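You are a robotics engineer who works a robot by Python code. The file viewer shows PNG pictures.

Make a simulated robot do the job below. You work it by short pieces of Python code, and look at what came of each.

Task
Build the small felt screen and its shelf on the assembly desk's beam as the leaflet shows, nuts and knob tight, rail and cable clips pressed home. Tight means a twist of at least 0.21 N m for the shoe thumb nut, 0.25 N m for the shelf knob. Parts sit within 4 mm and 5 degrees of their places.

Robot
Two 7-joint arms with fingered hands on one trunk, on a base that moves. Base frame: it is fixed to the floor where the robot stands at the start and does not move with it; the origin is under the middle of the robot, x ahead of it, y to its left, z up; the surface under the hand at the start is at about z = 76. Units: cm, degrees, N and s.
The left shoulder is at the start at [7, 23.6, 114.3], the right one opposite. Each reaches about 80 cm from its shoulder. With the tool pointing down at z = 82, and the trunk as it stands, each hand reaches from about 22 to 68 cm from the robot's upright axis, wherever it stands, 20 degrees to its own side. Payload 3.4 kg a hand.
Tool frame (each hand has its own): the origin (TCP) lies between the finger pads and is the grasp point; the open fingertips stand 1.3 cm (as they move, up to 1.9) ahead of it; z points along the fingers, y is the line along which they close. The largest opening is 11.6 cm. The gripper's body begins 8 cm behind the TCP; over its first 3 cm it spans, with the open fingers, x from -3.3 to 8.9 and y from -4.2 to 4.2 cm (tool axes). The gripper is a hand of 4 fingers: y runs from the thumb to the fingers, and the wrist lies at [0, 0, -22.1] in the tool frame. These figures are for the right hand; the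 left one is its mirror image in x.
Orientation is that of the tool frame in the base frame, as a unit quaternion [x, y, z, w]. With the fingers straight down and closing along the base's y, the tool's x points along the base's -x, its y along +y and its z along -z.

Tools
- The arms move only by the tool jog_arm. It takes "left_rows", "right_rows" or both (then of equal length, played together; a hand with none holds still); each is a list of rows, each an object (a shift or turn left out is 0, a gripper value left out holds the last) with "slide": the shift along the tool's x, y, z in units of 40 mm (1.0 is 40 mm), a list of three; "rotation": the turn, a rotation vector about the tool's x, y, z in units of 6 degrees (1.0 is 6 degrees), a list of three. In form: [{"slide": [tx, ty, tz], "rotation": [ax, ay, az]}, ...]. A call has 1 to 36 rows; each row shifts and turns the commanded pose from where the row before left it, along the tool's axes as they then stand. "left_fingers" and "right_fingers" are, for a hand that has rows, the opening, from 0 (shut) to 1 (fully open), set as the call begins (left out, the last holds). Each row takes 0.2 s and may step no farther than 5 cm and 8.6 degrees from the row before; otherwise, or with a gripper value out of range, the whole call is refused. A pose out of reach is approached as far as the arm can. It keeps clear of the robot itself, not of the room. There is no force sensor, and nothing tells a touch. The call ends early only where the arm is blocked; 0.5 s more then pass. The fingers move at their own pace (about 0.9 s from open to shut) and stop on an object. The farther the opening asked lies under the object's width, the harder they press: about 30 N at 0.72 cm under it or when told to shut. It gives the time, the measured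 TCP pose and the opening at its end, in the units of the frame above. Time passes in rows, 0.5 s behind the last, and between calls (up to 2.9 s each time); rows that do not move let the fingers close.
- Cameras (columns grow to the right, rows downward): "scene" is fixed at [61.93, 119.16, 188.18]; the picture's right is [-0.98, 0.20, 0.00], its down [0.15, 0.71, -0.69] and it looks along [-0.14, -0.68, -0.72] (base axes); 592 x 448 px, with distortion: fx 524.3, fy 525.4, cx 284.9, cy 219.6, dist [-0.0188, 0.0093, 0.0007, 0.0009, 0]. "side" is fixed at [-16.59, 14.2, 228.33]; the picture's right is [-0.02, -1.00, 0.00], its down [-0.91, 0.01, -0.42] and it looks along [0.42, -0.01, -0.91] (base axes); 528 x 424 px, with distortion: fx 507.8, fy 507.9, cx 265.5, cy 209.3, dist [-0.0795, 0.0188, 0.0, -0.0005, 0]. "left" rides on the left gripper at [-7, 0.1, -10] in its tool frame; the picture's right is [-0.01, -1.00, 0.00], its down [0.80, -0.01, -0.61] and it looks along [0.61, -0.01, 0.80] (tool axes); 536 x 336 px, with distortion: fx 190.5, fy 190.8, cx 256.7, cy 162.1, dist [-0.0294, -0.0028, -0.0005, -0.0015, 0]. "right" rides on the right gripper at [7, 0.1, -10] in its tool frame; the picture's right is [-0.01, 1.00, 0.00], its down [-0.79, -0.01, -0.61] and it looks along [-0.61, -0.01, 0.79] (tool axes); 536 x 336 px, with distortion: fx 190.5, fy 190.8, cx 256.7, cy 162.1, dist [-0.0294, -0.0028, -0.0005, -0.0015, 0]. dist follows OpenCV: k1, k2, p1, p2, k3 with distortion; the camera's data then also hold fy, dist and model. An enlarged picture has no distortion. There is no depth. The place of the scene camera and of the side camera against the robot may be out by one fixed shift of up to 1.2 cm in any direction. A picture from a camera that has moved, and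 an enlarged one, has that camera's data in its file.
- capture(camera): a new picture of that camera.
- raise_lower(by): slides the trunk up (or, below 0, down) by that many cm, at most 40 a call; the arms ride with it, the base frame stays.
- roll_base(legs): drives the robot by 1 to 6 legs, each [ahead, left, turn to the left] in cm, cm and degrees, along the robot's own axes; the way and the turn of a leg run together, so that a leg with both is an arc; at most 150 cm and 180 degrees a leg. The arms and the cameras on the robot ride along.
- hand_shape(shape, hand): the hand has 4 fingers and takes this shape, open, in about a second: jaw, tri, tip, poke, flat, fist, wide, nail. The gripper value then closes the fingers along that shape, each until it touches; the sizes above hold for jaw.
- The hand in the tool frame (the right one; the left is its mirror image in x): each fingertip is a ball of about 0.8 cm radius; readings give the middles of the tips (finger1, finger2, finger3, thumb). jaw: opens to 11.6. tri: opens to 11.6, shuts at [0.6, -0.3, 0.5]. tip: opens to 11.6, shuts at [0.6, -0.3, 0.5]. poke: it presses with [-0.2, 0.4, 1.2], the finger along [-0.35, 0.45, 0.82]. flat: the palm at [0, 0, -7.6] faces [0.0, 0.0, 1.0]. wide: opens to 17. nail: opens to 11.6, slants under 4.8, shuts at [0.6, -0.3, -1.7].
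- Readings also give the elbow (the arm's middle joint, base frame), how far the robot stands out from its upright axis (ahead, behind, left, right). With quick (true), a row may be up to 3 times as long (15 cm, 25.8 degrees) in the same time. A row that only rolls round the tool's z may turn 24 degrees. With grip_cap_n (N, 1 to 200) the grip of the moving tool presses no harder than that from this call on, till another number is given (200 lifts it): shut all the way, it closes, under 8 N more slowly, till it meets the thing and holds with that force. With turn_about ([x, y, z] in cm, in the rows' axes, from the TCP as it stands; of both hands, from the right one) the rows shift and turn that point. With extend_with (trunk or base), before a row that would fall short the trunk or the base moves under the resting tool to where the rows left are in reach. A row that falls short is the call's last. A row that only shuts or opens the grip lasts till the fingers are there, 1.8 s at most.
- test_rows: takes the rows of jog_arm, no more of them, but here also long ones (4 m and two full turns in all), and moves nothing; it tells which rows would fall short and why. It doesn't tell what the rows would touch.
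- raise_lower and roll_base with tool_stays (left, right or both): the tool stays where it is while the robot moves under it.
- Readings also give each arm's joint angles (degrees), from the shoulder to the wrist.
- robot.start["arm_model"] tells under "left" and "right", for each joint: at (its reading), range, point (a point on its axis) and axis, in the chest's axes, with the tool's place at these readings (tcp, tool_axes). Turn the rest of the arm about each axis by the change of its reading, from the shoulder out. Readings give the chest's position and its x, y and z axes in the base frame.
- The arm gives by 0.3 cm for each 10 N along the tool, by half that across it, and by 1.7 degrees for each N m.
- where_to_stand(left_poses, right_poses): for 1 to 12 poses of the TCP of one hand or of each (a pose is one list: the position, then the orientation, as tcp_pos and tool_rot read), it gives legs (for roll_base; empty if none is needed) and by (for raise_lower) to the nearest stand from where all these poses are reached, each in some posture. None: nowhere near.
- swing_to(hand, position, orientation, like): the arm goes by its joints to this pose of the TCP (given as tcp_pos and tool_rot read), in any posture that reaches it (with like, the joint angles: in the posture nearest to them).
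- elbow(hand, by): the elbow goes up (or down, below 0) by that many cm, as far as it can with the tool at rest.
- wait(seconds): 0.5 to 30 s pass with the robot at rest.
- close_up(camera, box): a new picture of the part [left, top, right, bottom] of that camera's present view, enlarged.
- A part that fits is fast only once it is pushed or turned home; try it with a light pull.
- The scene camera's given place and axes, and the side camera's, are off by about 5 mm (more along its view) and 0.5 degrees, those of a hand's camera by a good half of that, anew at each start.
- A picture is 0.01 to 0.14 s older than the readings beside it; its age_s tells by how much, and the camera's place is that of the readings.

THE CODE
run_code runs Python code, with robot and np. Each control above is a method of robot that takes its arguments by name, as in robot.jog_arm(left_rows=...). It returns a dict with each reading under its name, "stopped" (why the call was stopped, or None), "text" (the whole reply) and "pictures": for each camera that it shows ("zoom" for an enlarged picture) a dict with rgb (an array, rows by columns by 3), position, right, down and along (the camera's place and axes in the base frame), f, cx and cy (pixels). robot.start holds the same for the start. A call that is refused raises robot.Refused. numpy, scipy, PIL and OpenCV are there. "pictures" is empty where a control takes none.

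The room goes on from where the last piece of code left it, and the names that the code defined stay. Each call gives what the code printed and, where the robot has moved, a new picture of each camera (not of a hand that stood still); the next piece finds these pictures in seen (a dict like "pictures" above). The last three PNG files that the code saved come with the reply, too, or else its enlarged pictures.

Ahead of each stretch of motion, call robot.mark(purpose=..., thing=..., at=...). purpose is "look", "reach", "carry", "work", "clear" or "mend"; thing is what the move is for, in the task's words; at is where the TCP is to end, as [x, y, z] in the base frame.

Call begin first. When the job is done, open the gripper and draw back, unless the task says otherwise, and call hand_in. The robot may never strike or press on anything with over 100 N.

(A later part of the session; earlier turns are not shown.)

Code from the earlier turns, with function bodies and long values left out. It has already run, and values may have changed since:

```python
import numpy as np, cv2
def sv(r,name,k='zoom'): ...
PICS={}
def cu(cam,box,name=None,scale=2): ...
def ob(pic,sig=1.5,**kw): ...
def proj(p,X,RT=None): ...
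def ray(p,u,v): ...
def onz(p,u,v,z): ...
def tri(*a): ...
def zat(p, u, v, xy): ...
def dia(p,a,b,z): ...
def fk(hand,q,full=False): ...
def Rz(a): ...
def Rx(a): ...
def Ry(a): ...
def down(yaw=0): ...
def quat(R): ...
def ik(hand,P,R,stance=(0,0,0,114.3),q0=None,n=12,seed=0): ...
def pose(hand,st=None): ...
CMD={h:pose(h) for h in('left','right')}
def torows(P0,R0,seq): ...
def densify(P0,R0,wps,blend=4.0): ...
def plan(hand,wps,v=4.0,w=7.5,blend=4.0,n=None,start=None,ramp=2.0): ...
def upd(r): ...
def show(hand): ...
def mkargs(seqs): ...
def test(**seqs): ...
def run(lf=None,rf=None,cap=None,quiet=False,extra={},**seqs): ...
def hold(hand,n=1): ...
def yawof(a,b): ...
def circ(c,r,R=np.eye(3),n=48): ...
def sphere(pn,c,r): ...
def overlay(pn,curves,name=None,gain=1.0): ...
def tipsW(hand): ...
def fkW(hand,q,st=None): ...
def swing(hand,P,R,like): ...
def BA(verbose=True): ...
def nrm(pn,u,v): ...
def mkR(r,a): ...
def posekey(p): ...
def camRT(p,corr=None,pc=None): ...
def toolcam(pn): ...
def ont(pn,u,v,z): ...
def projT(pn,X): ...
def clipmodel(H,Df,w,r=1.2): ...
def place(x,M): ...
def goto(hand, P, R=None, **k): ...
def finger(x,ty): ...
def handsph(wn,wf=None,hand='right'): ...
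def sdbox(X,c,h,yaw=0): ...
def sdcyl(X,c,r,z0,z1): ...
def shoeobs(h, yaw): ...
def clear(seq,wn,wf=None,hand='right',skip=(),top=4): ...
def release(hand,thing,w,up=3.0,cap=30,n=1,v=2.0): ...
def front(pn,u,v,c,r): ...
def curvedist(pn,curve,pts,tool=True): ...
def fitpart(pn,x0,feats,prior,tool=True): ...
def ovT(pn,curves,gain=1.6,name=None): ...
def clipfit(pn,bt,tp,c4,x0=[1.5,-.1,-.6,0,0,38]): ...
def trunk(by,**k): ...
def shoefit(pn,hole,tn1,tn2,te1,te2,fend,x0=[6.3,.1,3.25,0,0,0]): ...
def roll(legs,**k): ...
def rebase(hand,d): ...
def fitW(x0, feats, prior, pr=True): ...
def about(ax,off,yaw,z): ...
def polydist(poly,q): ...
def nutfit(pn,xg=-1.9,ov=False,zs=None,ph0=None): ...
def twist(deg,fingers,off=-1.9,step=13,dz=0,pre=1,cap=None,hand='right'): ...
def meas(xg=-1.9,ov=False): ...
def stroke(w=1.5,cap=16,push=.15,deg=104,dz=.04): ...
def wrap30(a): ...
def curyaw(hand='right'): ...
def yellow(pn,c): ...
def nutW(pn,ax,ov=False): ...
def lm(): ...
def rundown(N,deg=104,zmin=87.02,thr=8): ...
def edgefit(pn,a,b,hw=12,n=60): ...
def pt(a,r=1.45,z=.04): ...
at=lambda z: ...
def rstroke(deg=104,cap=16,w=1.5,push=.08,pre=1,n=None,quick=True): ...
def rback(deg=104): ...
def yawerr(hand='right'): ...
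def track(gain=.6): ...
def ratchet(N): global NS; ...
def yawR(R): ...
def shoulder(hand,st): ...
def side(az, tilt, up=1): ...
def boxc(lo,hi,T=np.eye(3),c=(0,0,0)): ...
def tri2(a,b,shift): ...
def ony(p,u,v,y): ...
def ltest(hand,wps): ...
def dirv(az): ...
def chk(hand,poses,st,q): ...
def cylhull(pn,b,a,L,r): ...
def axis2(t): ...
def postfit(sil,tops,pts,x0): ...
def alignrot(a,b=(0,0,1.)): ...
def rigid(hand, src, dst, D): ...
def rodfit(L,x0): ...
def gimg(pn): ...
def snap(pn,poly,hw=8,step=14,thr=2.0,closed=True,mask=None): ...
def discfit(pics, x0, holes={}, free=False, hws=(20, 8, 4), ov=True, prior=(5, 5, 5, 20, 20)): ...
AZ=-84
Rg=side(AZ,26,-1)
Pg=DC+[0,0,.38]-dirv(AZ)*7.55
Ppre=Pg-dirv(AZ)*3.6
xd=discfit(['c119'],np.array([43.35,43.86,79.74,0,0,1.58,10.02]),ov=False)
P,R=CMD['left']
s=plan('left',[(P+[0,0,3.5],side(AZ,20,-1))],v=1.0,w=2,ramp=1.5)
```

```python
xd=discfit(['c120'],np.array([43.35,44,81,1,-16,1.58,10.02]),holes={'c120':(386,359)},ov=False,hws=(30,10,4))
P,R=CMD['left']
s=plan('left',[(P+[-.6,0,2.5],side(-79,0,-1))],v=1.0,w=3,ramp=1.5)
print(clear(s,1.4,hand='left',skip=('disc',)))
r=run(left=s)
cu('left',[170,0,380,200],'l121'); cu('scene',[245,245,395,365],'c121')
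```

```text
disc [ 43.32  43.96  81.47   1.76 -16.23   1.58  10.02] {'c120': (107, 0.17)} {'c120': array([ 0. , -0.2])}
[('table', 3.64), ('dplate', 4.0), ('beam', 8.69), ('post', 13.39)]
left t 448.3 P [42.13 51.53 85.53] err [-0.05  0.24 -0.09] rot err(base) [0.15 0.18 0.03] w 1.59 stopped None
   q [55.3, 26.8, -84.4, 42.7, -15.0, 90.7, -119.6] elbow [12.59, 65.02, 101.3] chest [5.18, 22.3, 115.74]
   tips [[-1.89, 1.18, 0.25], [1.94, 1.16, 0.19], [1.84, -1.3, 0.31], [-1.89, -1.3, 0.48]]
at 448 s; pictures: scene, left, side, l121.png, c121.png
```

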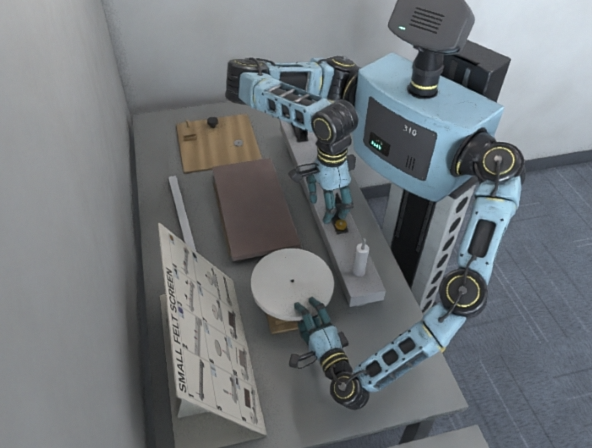

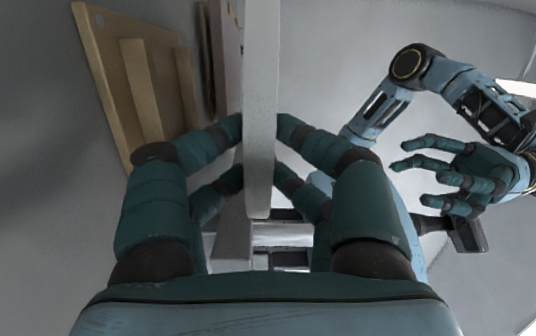

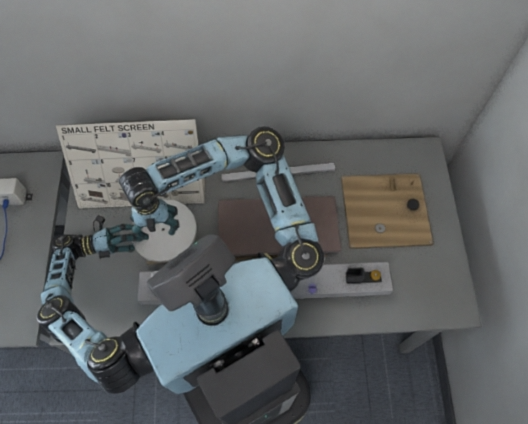

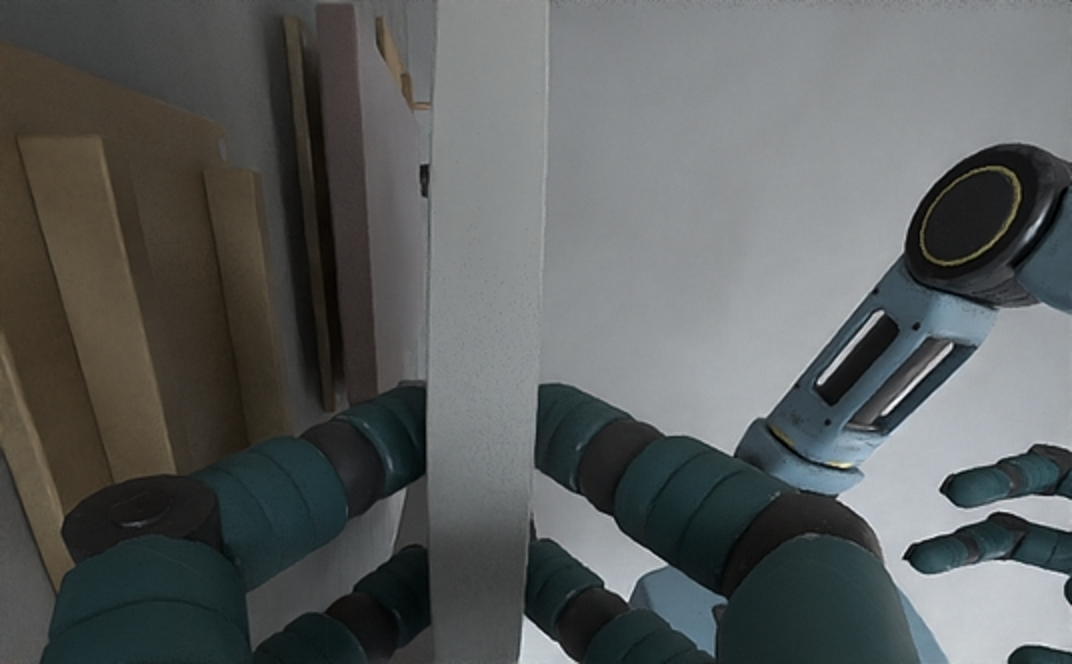

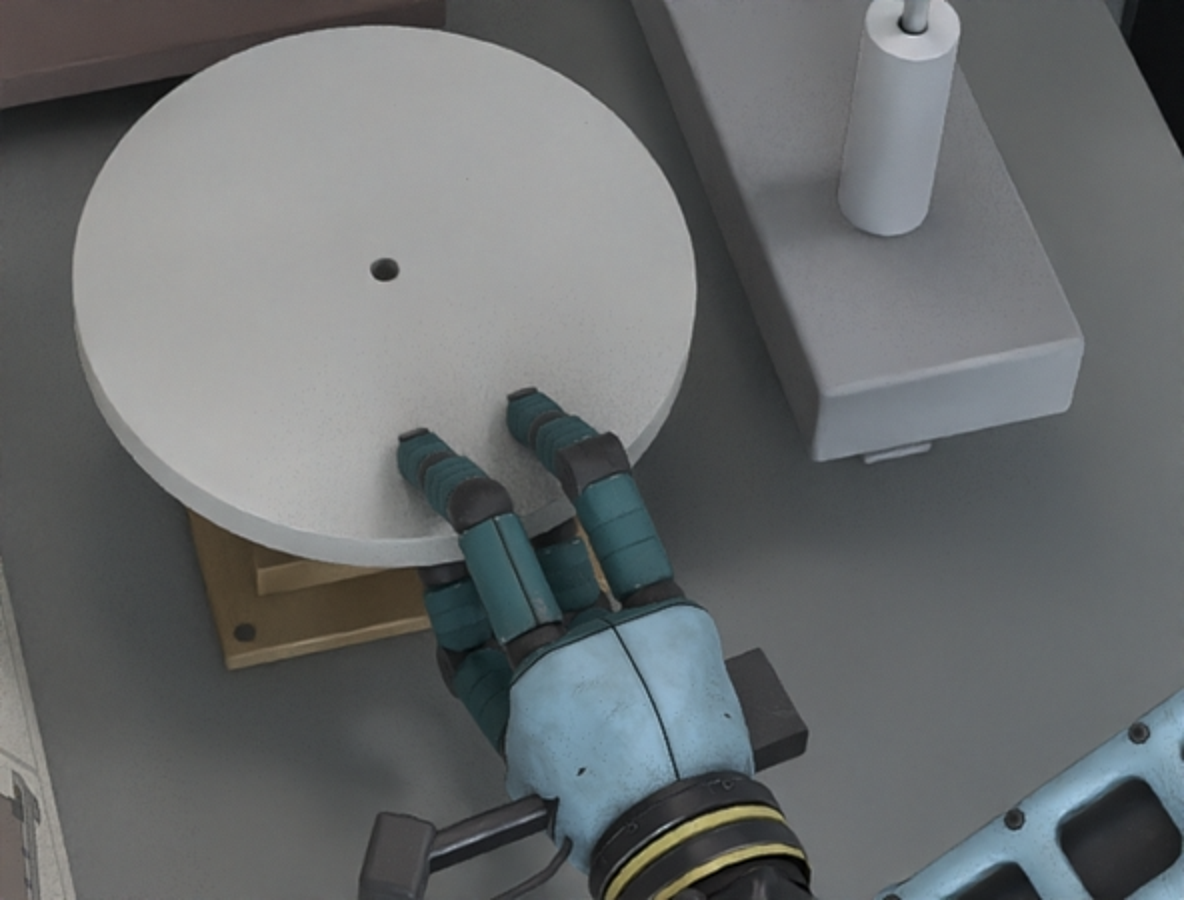

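```python
xd=discfit(['c121'],np.array([43.45,43.8,86.3,0,0,1.58,10.02]),holes={'c121':(385,269)},ov=False,hws=(30,10,4))
cu('right',[205,125,255,170],'r122'); cu('scene',[345,228,385,268],'c122')
P,R=pose('left'); print('disc in tool',R.T@(xd[:3]-P),R.T@axis2(xd[3:5]))
```

```text
disc [43.49 44.07 86.53 -0.29  2.14  1.58 10.02] {'c121': (120, 0.2)} {'c121': array([-0.9, -0. ])}
disc in tool [ 0.1  -1.03  7.58] [ 0.   -1.   -0.04]
at 448 s; pictures: r122.png, c122.png
```

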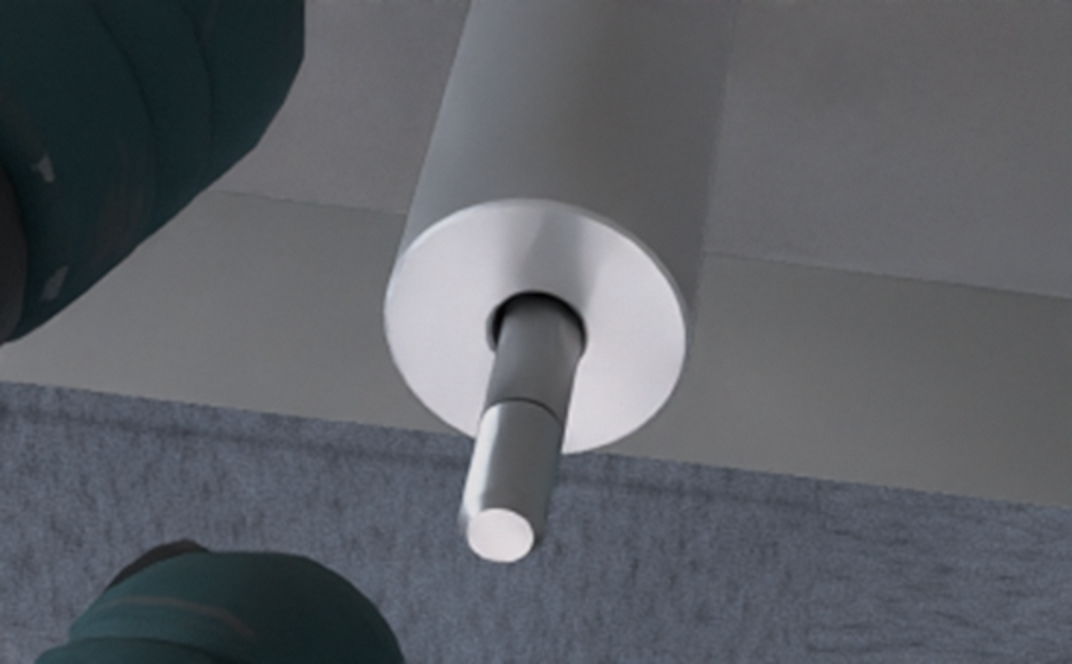

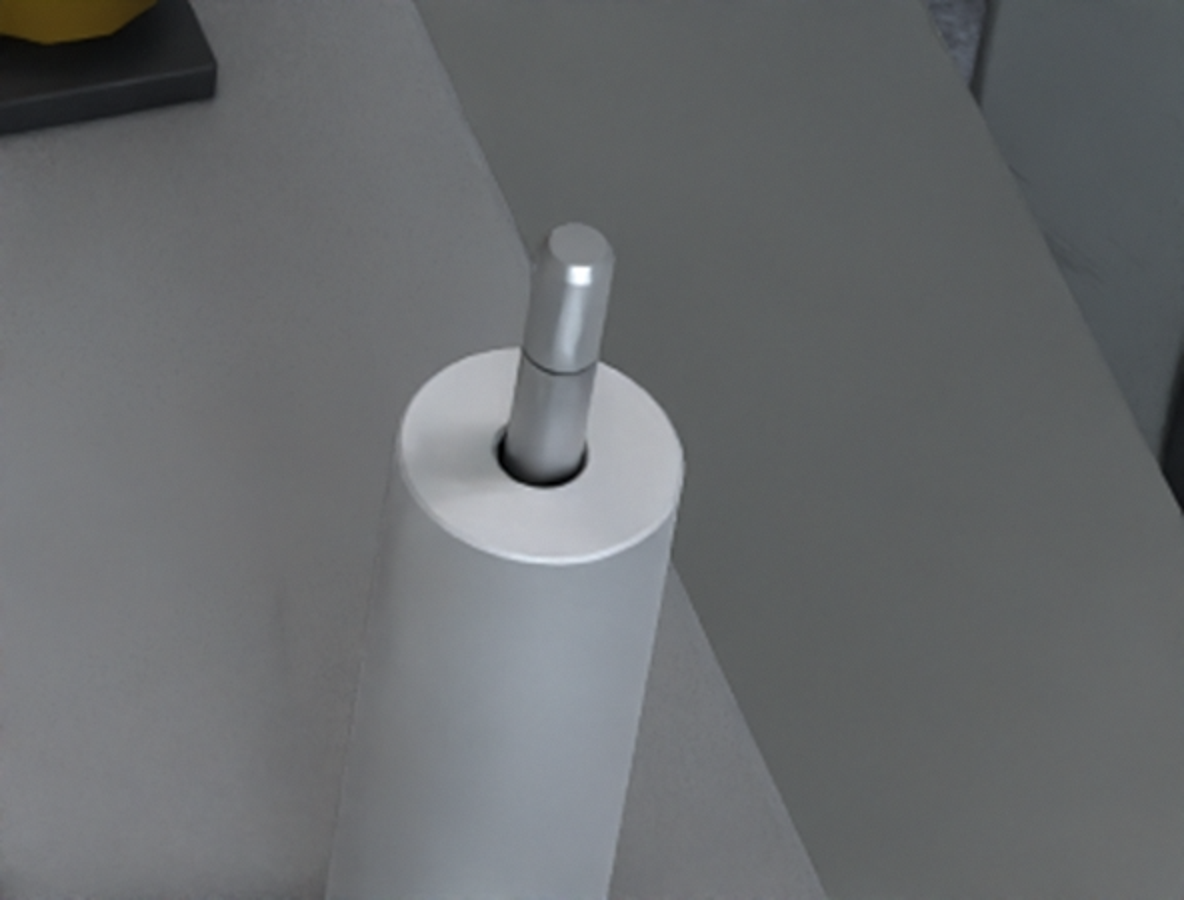

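```python
RT=tri(('r122',500,535),('c122',575,245)); print(RT,proj('r122',RT),proj('c122',RT),'post top',tri(('r122',537,328),('c122',542,454)))
D=alignrot(axis2(xd[3:5]))
w1=rigid('left',xd[:3],[41.5,44,100.8],Rz(4)@D)
w2=rigid('left',xd[:3],RT+[0,0,1.58+1.3],Rz(10)@D)
s=plan('left',[w1,w2],v=2.6,w=4,blend=3,ramp=3)
P0,R0=CMD['left']; off=R0.T@(xd[:3]-pose('left')[0])
print(np.array([p+r@off for p,r in s]).round(1)); test(left=s+[(w2[0]-[0,0,5],w2[1])]);
```

```text
[26.41 43.6  97.36] [498.68 528.55] [578.87 240.8 ] post top [26.41 43.64 94.08]
[[ 43.5  43.8  87. ]
 [ 43.3  43.8  88.2]
 [ 43.   43.8  90.2]
 [ 42.7  43.8  92.6]
 [ 42.4  43.8  95. ]
 [ 42.   43.8  97.4]
 [ 41.4  43.8  99.7]
 [ 39.4  43.7 100.8]
 [ 37.   43.6 100.7]
 [ 34.7  43.6 100.6]
 [ 32.3  43.5 100.5]
 [ 30.   43.4 100.5]
 [ 28.   43.4 100.4]
 [ 26.8  43.4 100.3]
 [ 26.5  43.4 100.3]]
every row is in reach
left fingertips at the last pose, as now bent (base frame): [[25.5, 51.4, 93.4], [21.9, 50.0, 93.3], [22.0, 49.7, 95.8], [25.6, 51.1, 95.8]]
at 448 s; pictures: scene, side
```

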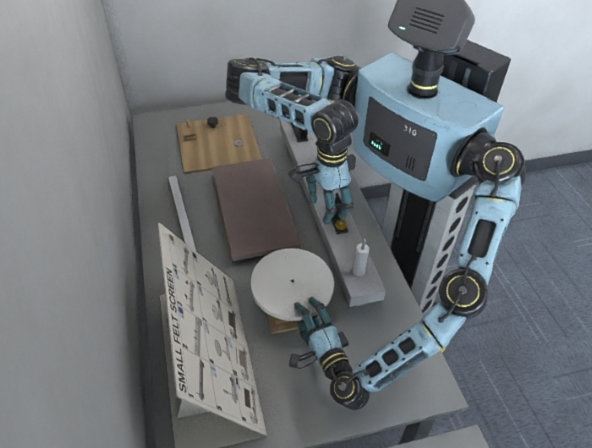

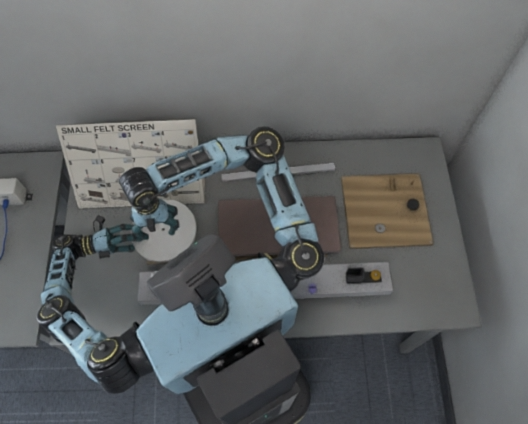

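```python
cu('right',[110,60,500,290],'r122w')
r=run(left=s)
cu('right',[110,60,500,290],'r123w'); cu('right',[205,140,255,185],'r123'); cu('scene',[305,185,435,285],'c123')
xd=discfit(['c123','r123w'],np.array([26.41,43.6,100.2,0,0,1.58,10.02]),hws=(30,10,4),ov=False)
print(pose('right')[0],PICS['r122']['tcp'])
```

```text
left t 452.6 P [23.64 50.78 99.53] err [-0.17  0.27 -0.08] rot err(base) [-0.46  0.05 -0.06] w 1.6 stopped None
   q [54.6, 88.2, -84.2, 120.1, -7.0, 65.4, -116.4] elbow [-11.47, 71.08, 113.92] chest [5.1, 22.29, 115.67]
   tips [[-1.97, 1.25, 0.33], [1.87, 1.42, 0.29], [1.87, -1.21, 0.4], [-1.85, -1.12, 0.29]]
disc [ 26.35  43.69 100.48  -0.78   0.9    1.58  10.02] {'c123': (127, 0.32), 'r123w': (53, 0.86)} {}
[ 35.06  41.18 107.41] [ 35.08  41.14 107.41]
at 453 s; pictures: scene, left, side, r123w.png, r123.png, c123.png
```

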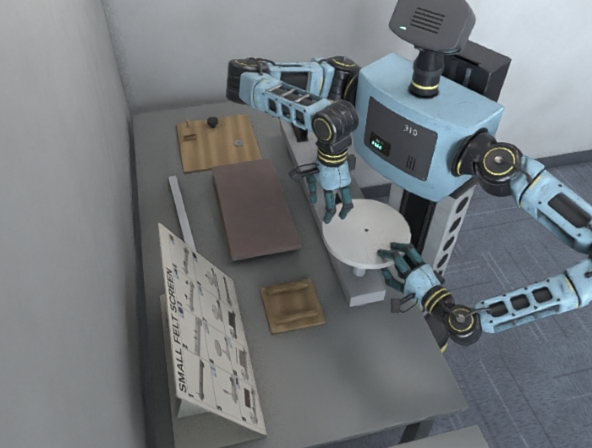

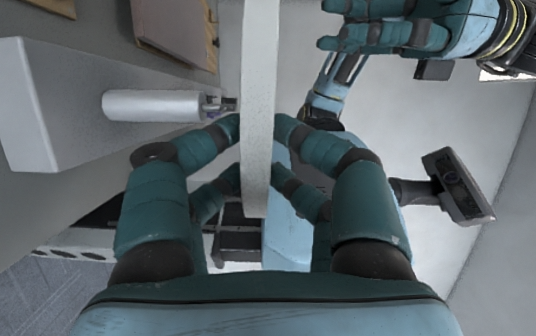

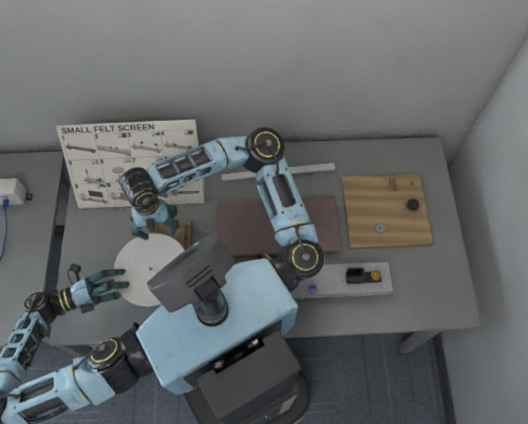

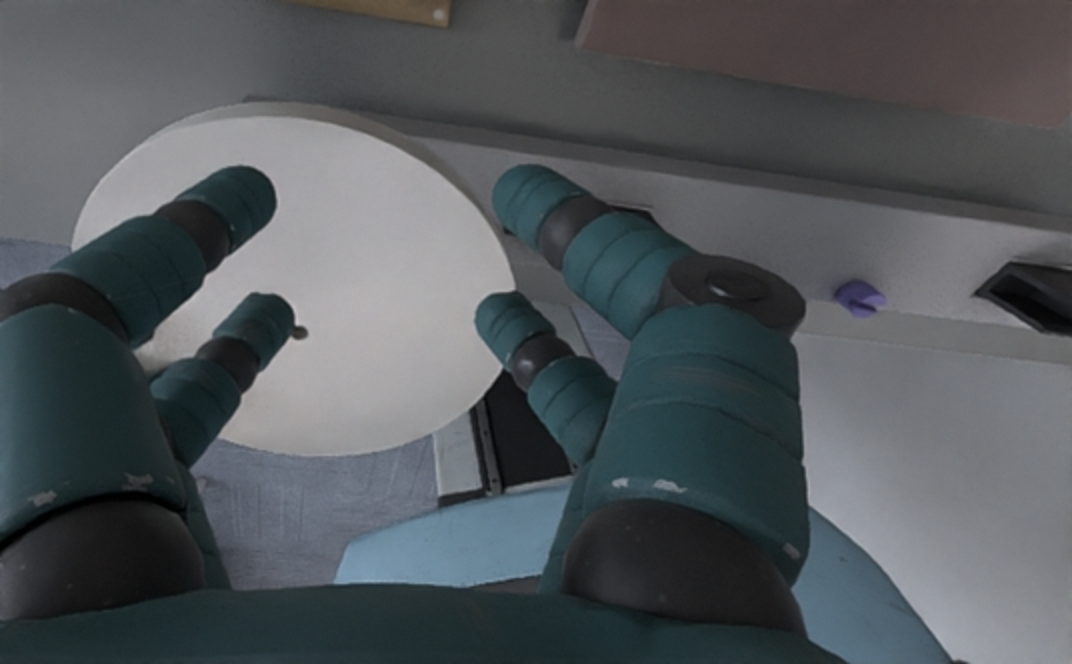

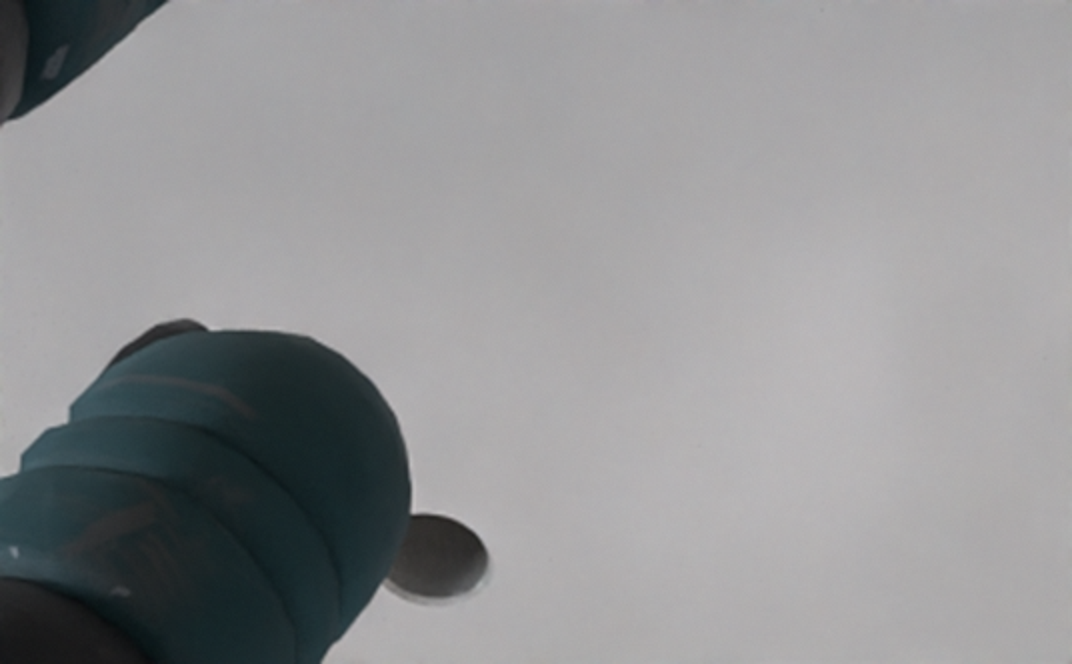

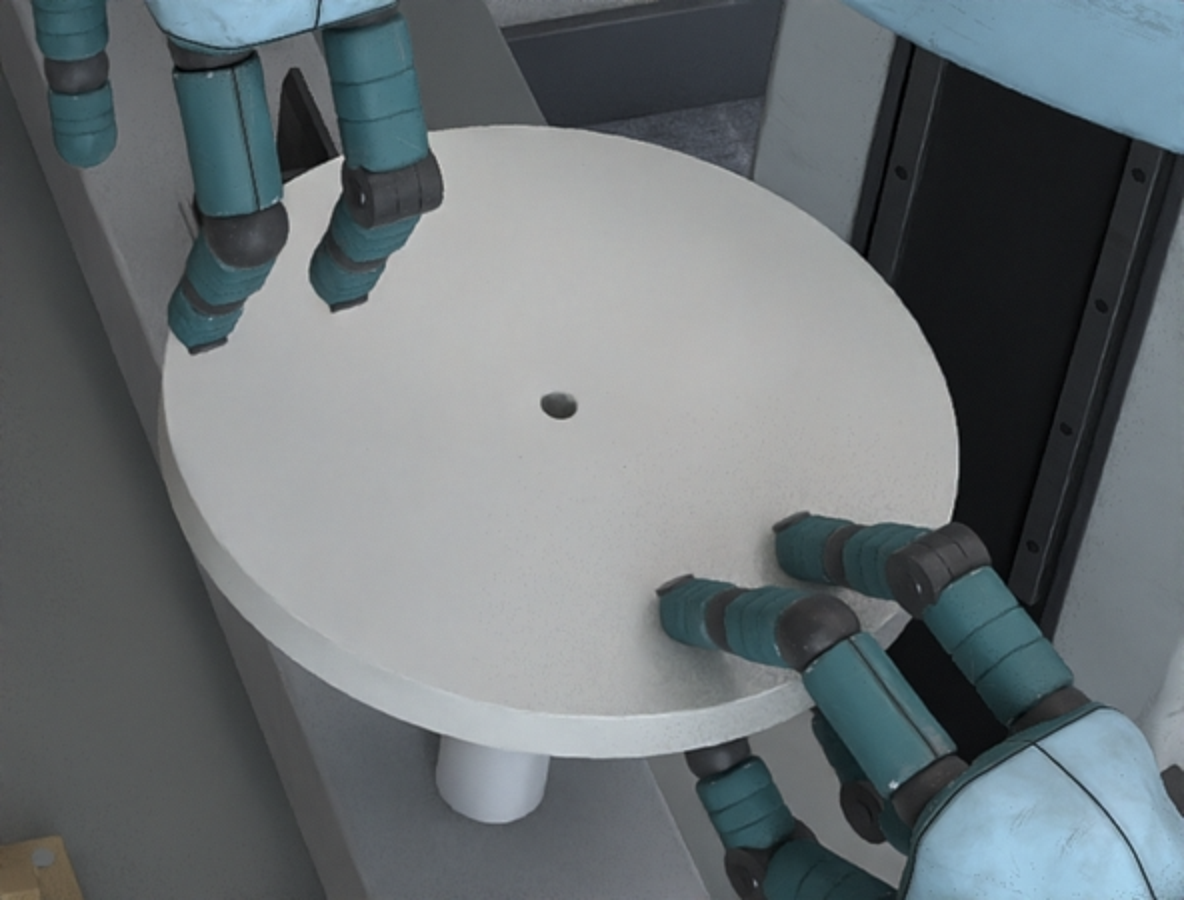

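```python
cu('scene',[345,210,385,250],'c123b'); cu('left',[190,80,260,130],'l123')
for k in ('position','right','down','along'): print(k,PICS['r122'][k],PICS['r123'][k])
a=cv2.cvtColor(PICS['r122w']['rgb'],cv2.COLOR_RGB2GRAY).astype(np.float32)[:150,330:]; b=cv2.cvtColor(PICS['r123w']['rgb'],cv2.COLOR_RGB2GRAY).astype(np.float32)[:150,330:]
print('static shift',cv2.phaseCorrelate(a,b))
```

```text
position [ 41.99  42.39 117.41] [ 41.96  42.42 117.41]
right [ 0.17 -0.99 -0.  ] [ 0.17 -0.99 -0.  ]
down [-0.78 -0.14  0.61] [-0.78 -0.14  0.61]
along [-0.6  -0.1  -0.79] [-0.6  -0.1  -0.79]
static shift ((0.015359996912707174, -0.09420553435832346), 0.9618843443599748)
at 453 s; pictures: c123b.png, l123.png
```

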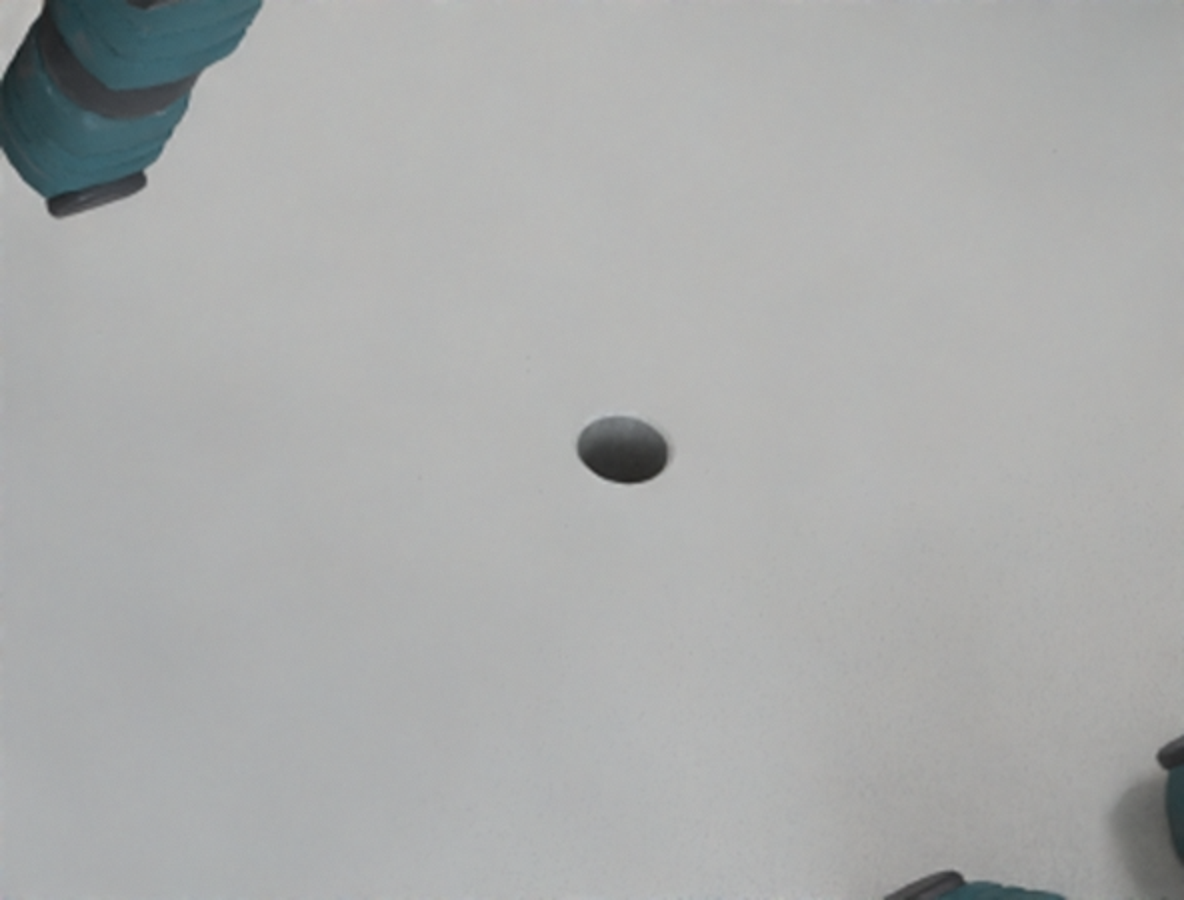

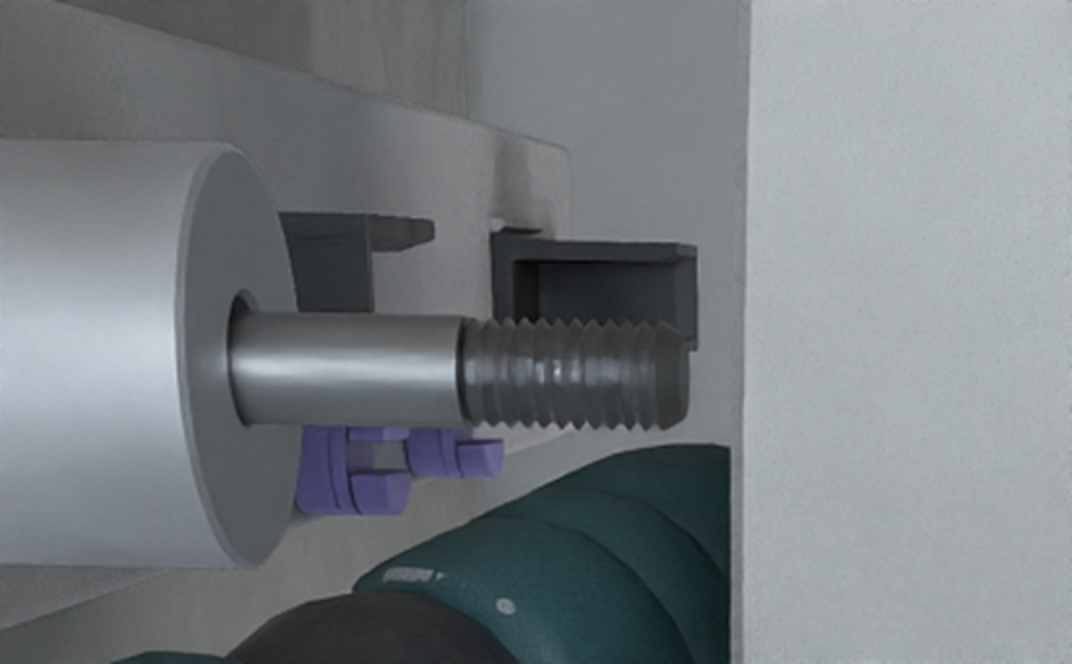

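```python
for n in ('r123','r123w'): PICS[n]['tcp']=PICS['r122']['tcp']; PICS[n]['rot']=PICS['r122']['rot']
H=tri(('r123',437,559),('c123b',623,449)); print('hole',H,proj('r123',H),proj('c123b',H),'d',H-RT)
xs=discfit(['c123'],xd,holes={'c123':(559,404)},ov=False,hws=(8,4)); xr=discfit(['r123w'],xd,holes={'r123':(437,559)},ov=False,hws=(8,4))
print(proj('l123',RT),proj('l123',H-[0,0,H[2]-RT[2]]),proj('l123',H-[0,0,1.58]))
```

```text
hole [ 26.31  43.7  100.51] [434.93 551.22] [626.88 443.87] d [-0.09  0.1   3.15]
disc [ 26.34  43.66 100.44  -0.75   0.93   1.58  10.02] {'c123': (126, 0.23)} {'c123': array([-0.4, -0. ])}
disc [ 26.29  43.67 100.57  -1.15   0.26   1.58  10.02] {'r123w': (61, 0.51)} {'r123': array([-0.2, -0. ])}
[717.86 378.81] [716.43 392.37] [930.97 396.72]
at 453 s; pictures: none, as the robot has not moved
```

```python
D=alignrot(axis2([-.85,.7])); t1=rigid('left',H,RT+[0,0,1.58+.6],D)
s=plan('left',[t1],v=.6,ramp=1)+[(t1[0]-[0,0,d],t1[1]) for d in (.3,.65,1.1,1.6)]
robot.mark(purpose='carry',thing='shelf',at=(t1[0]-[0,0,3.9]).round(1).tolist())
r=run(left=s)
cu('right',[205,130,255,175],'r124'); cu('left',[190,80,280,140],'l124'); cu('scene',[305,190,435,290],'c124')
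xs=discfit(['c124'],np.array([26.41,43.6,97.94,0,0,1.58,10.02]),ov=False,hws=(20,8,4))
```

```text
left t 454.5 P [23.77 50.68 97.11] err [-0.12  0.26 -0.06] rot err(base) [-0.23 -0.04 -0.28] w 1.61 stopped None
   q [52.7, 86.0, -85.3, 117.7, -8.6, 64.7, -118.3] elbow [-10.95, 71.45, 113.18] chest [5.09, 22.28, 115.67]
   tips [[-1.97, 1.25, 0.33], [1.87, 1.42, 0.29], [1.97, -1.24, 0.34], [-1.85, -1.12, 0.29]]
disc [26.41 43.53 97.87  0.04  0.3   1.58 10.02] {'c124': (128, 0.16)} {}
at 454 s; pictures: scene, left, side, r124.png, l124.png, c124.png
```

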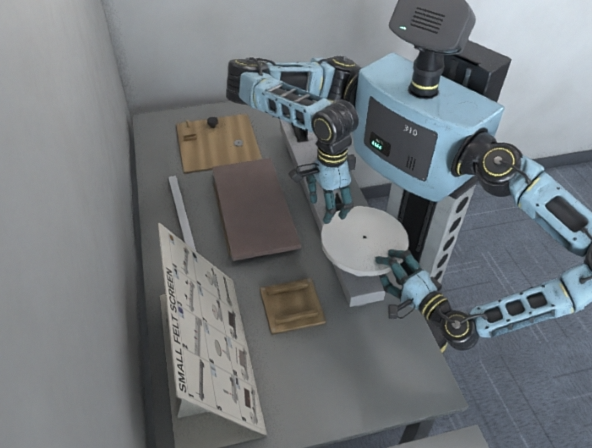

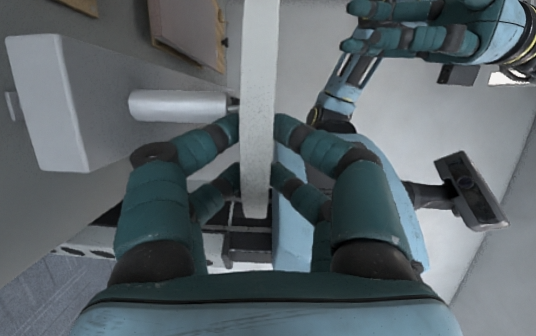

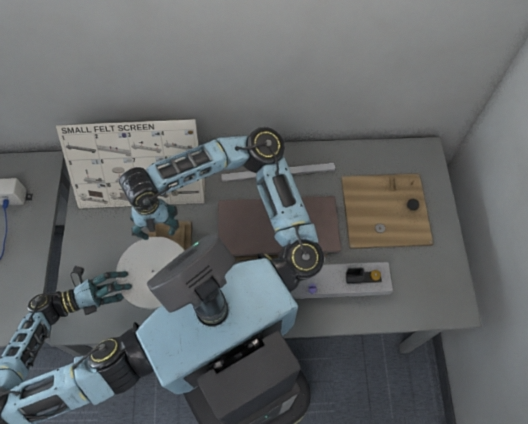

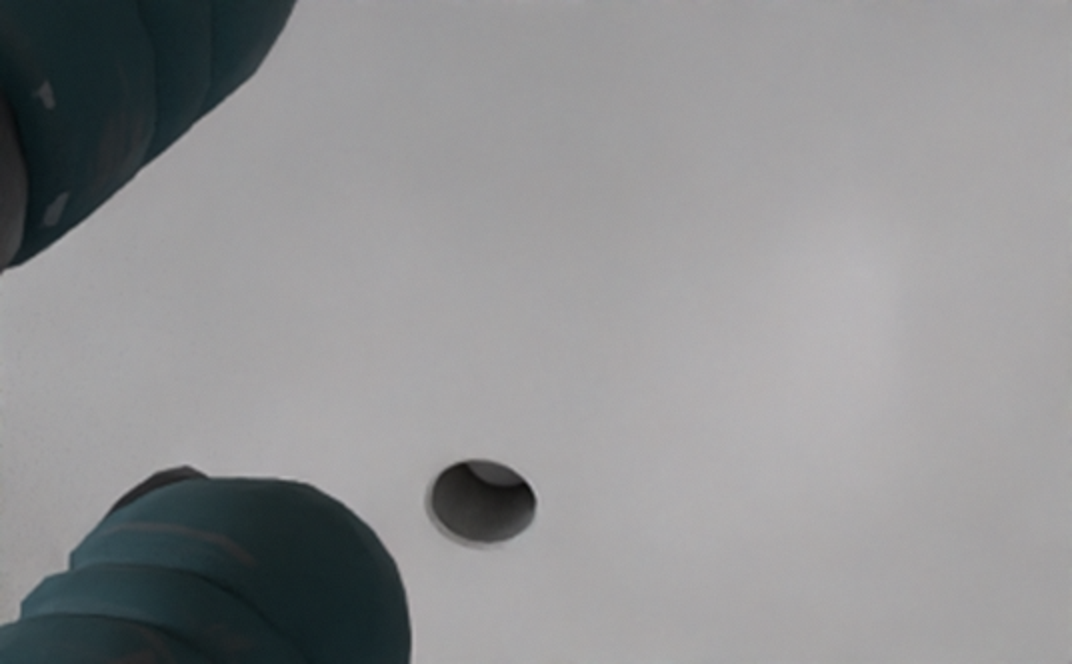

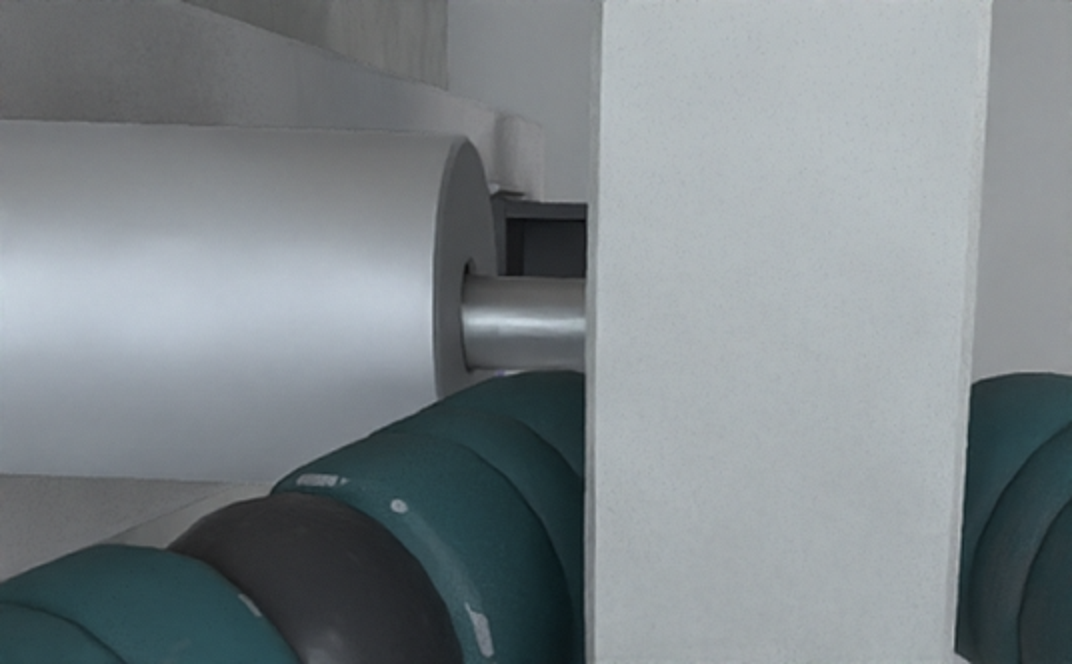

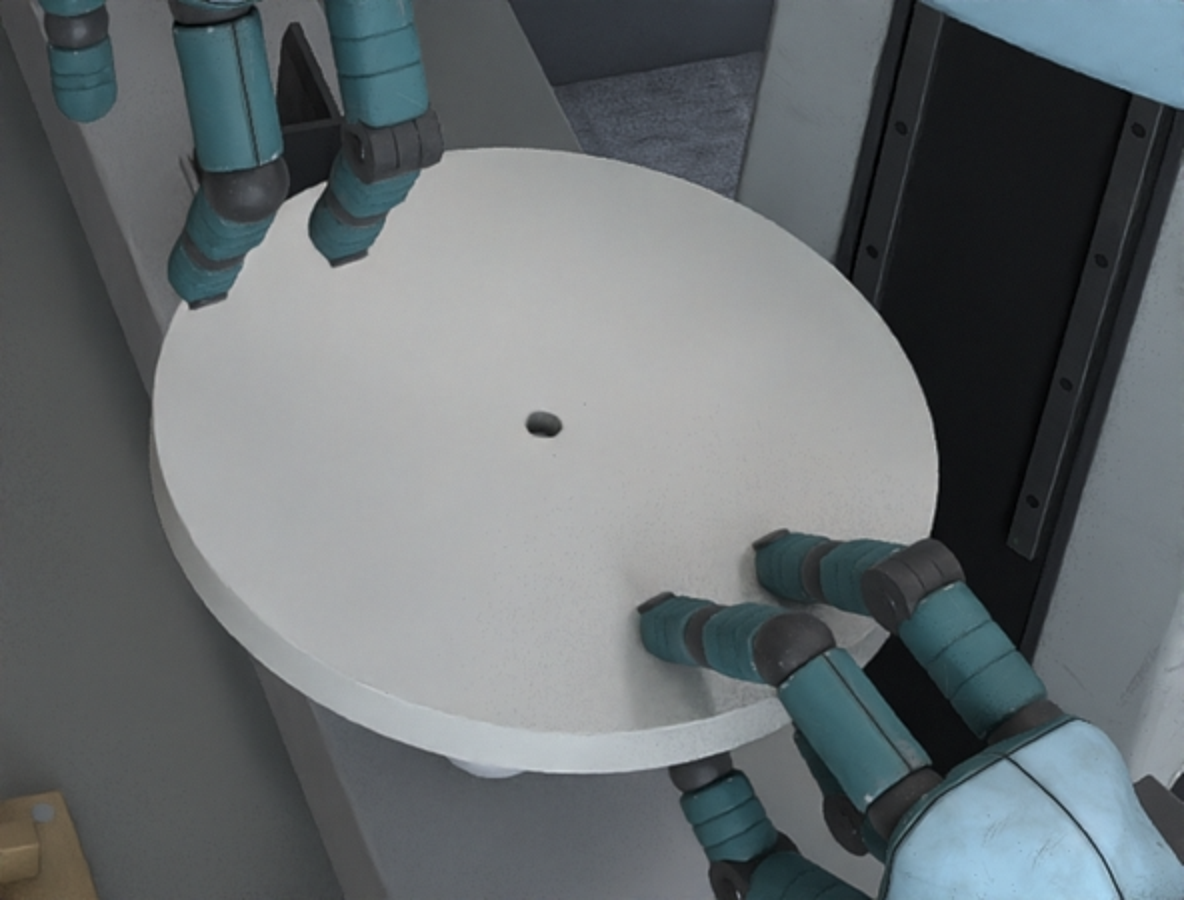

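```python
P,R=CMD['left']
r=run(left=plan('left',[(P-[0,0,2.28],R)],v=.8,ramp=1.2))
cu('right',[205,120,255,165],'r125'); cu('left',[190,80,280,140],'l125'); cu('scene',[305,195,435,295],'c125')
xs=discfit(['c125'],np.array([26.41,43.6,95.66,0,0,1.58,10.02]),ov=False,hws=(20,8,4))
```

```text
left t 455.9 P [23.63 50.74 94.79] err [-0.26  0.32 -0.1 ] rot err(base) [-0.23 -0.04 -0.28] w 1.61 stopped None
   q [50.6, 83.5, -86.4, 114.7, -9.1, 64.9, -121.4] elbow [-10.34, 71.34, 112.29] chest [5.1, 22.25, 115.67]
   tips [[-1.84, 1.36, 0.36], [1.87, 1.42, 0.29], [1.87, -1.16, 0.38], [-1.85, -1.12, 0.29]]
disc [26.37 43.54 95.67 -0.22  0.79  1.58 10.02] {'c125': (138, 0.15)} {}
at 456 s; pictures: scene, left, side, r125.png, l125.png, c125.png
```

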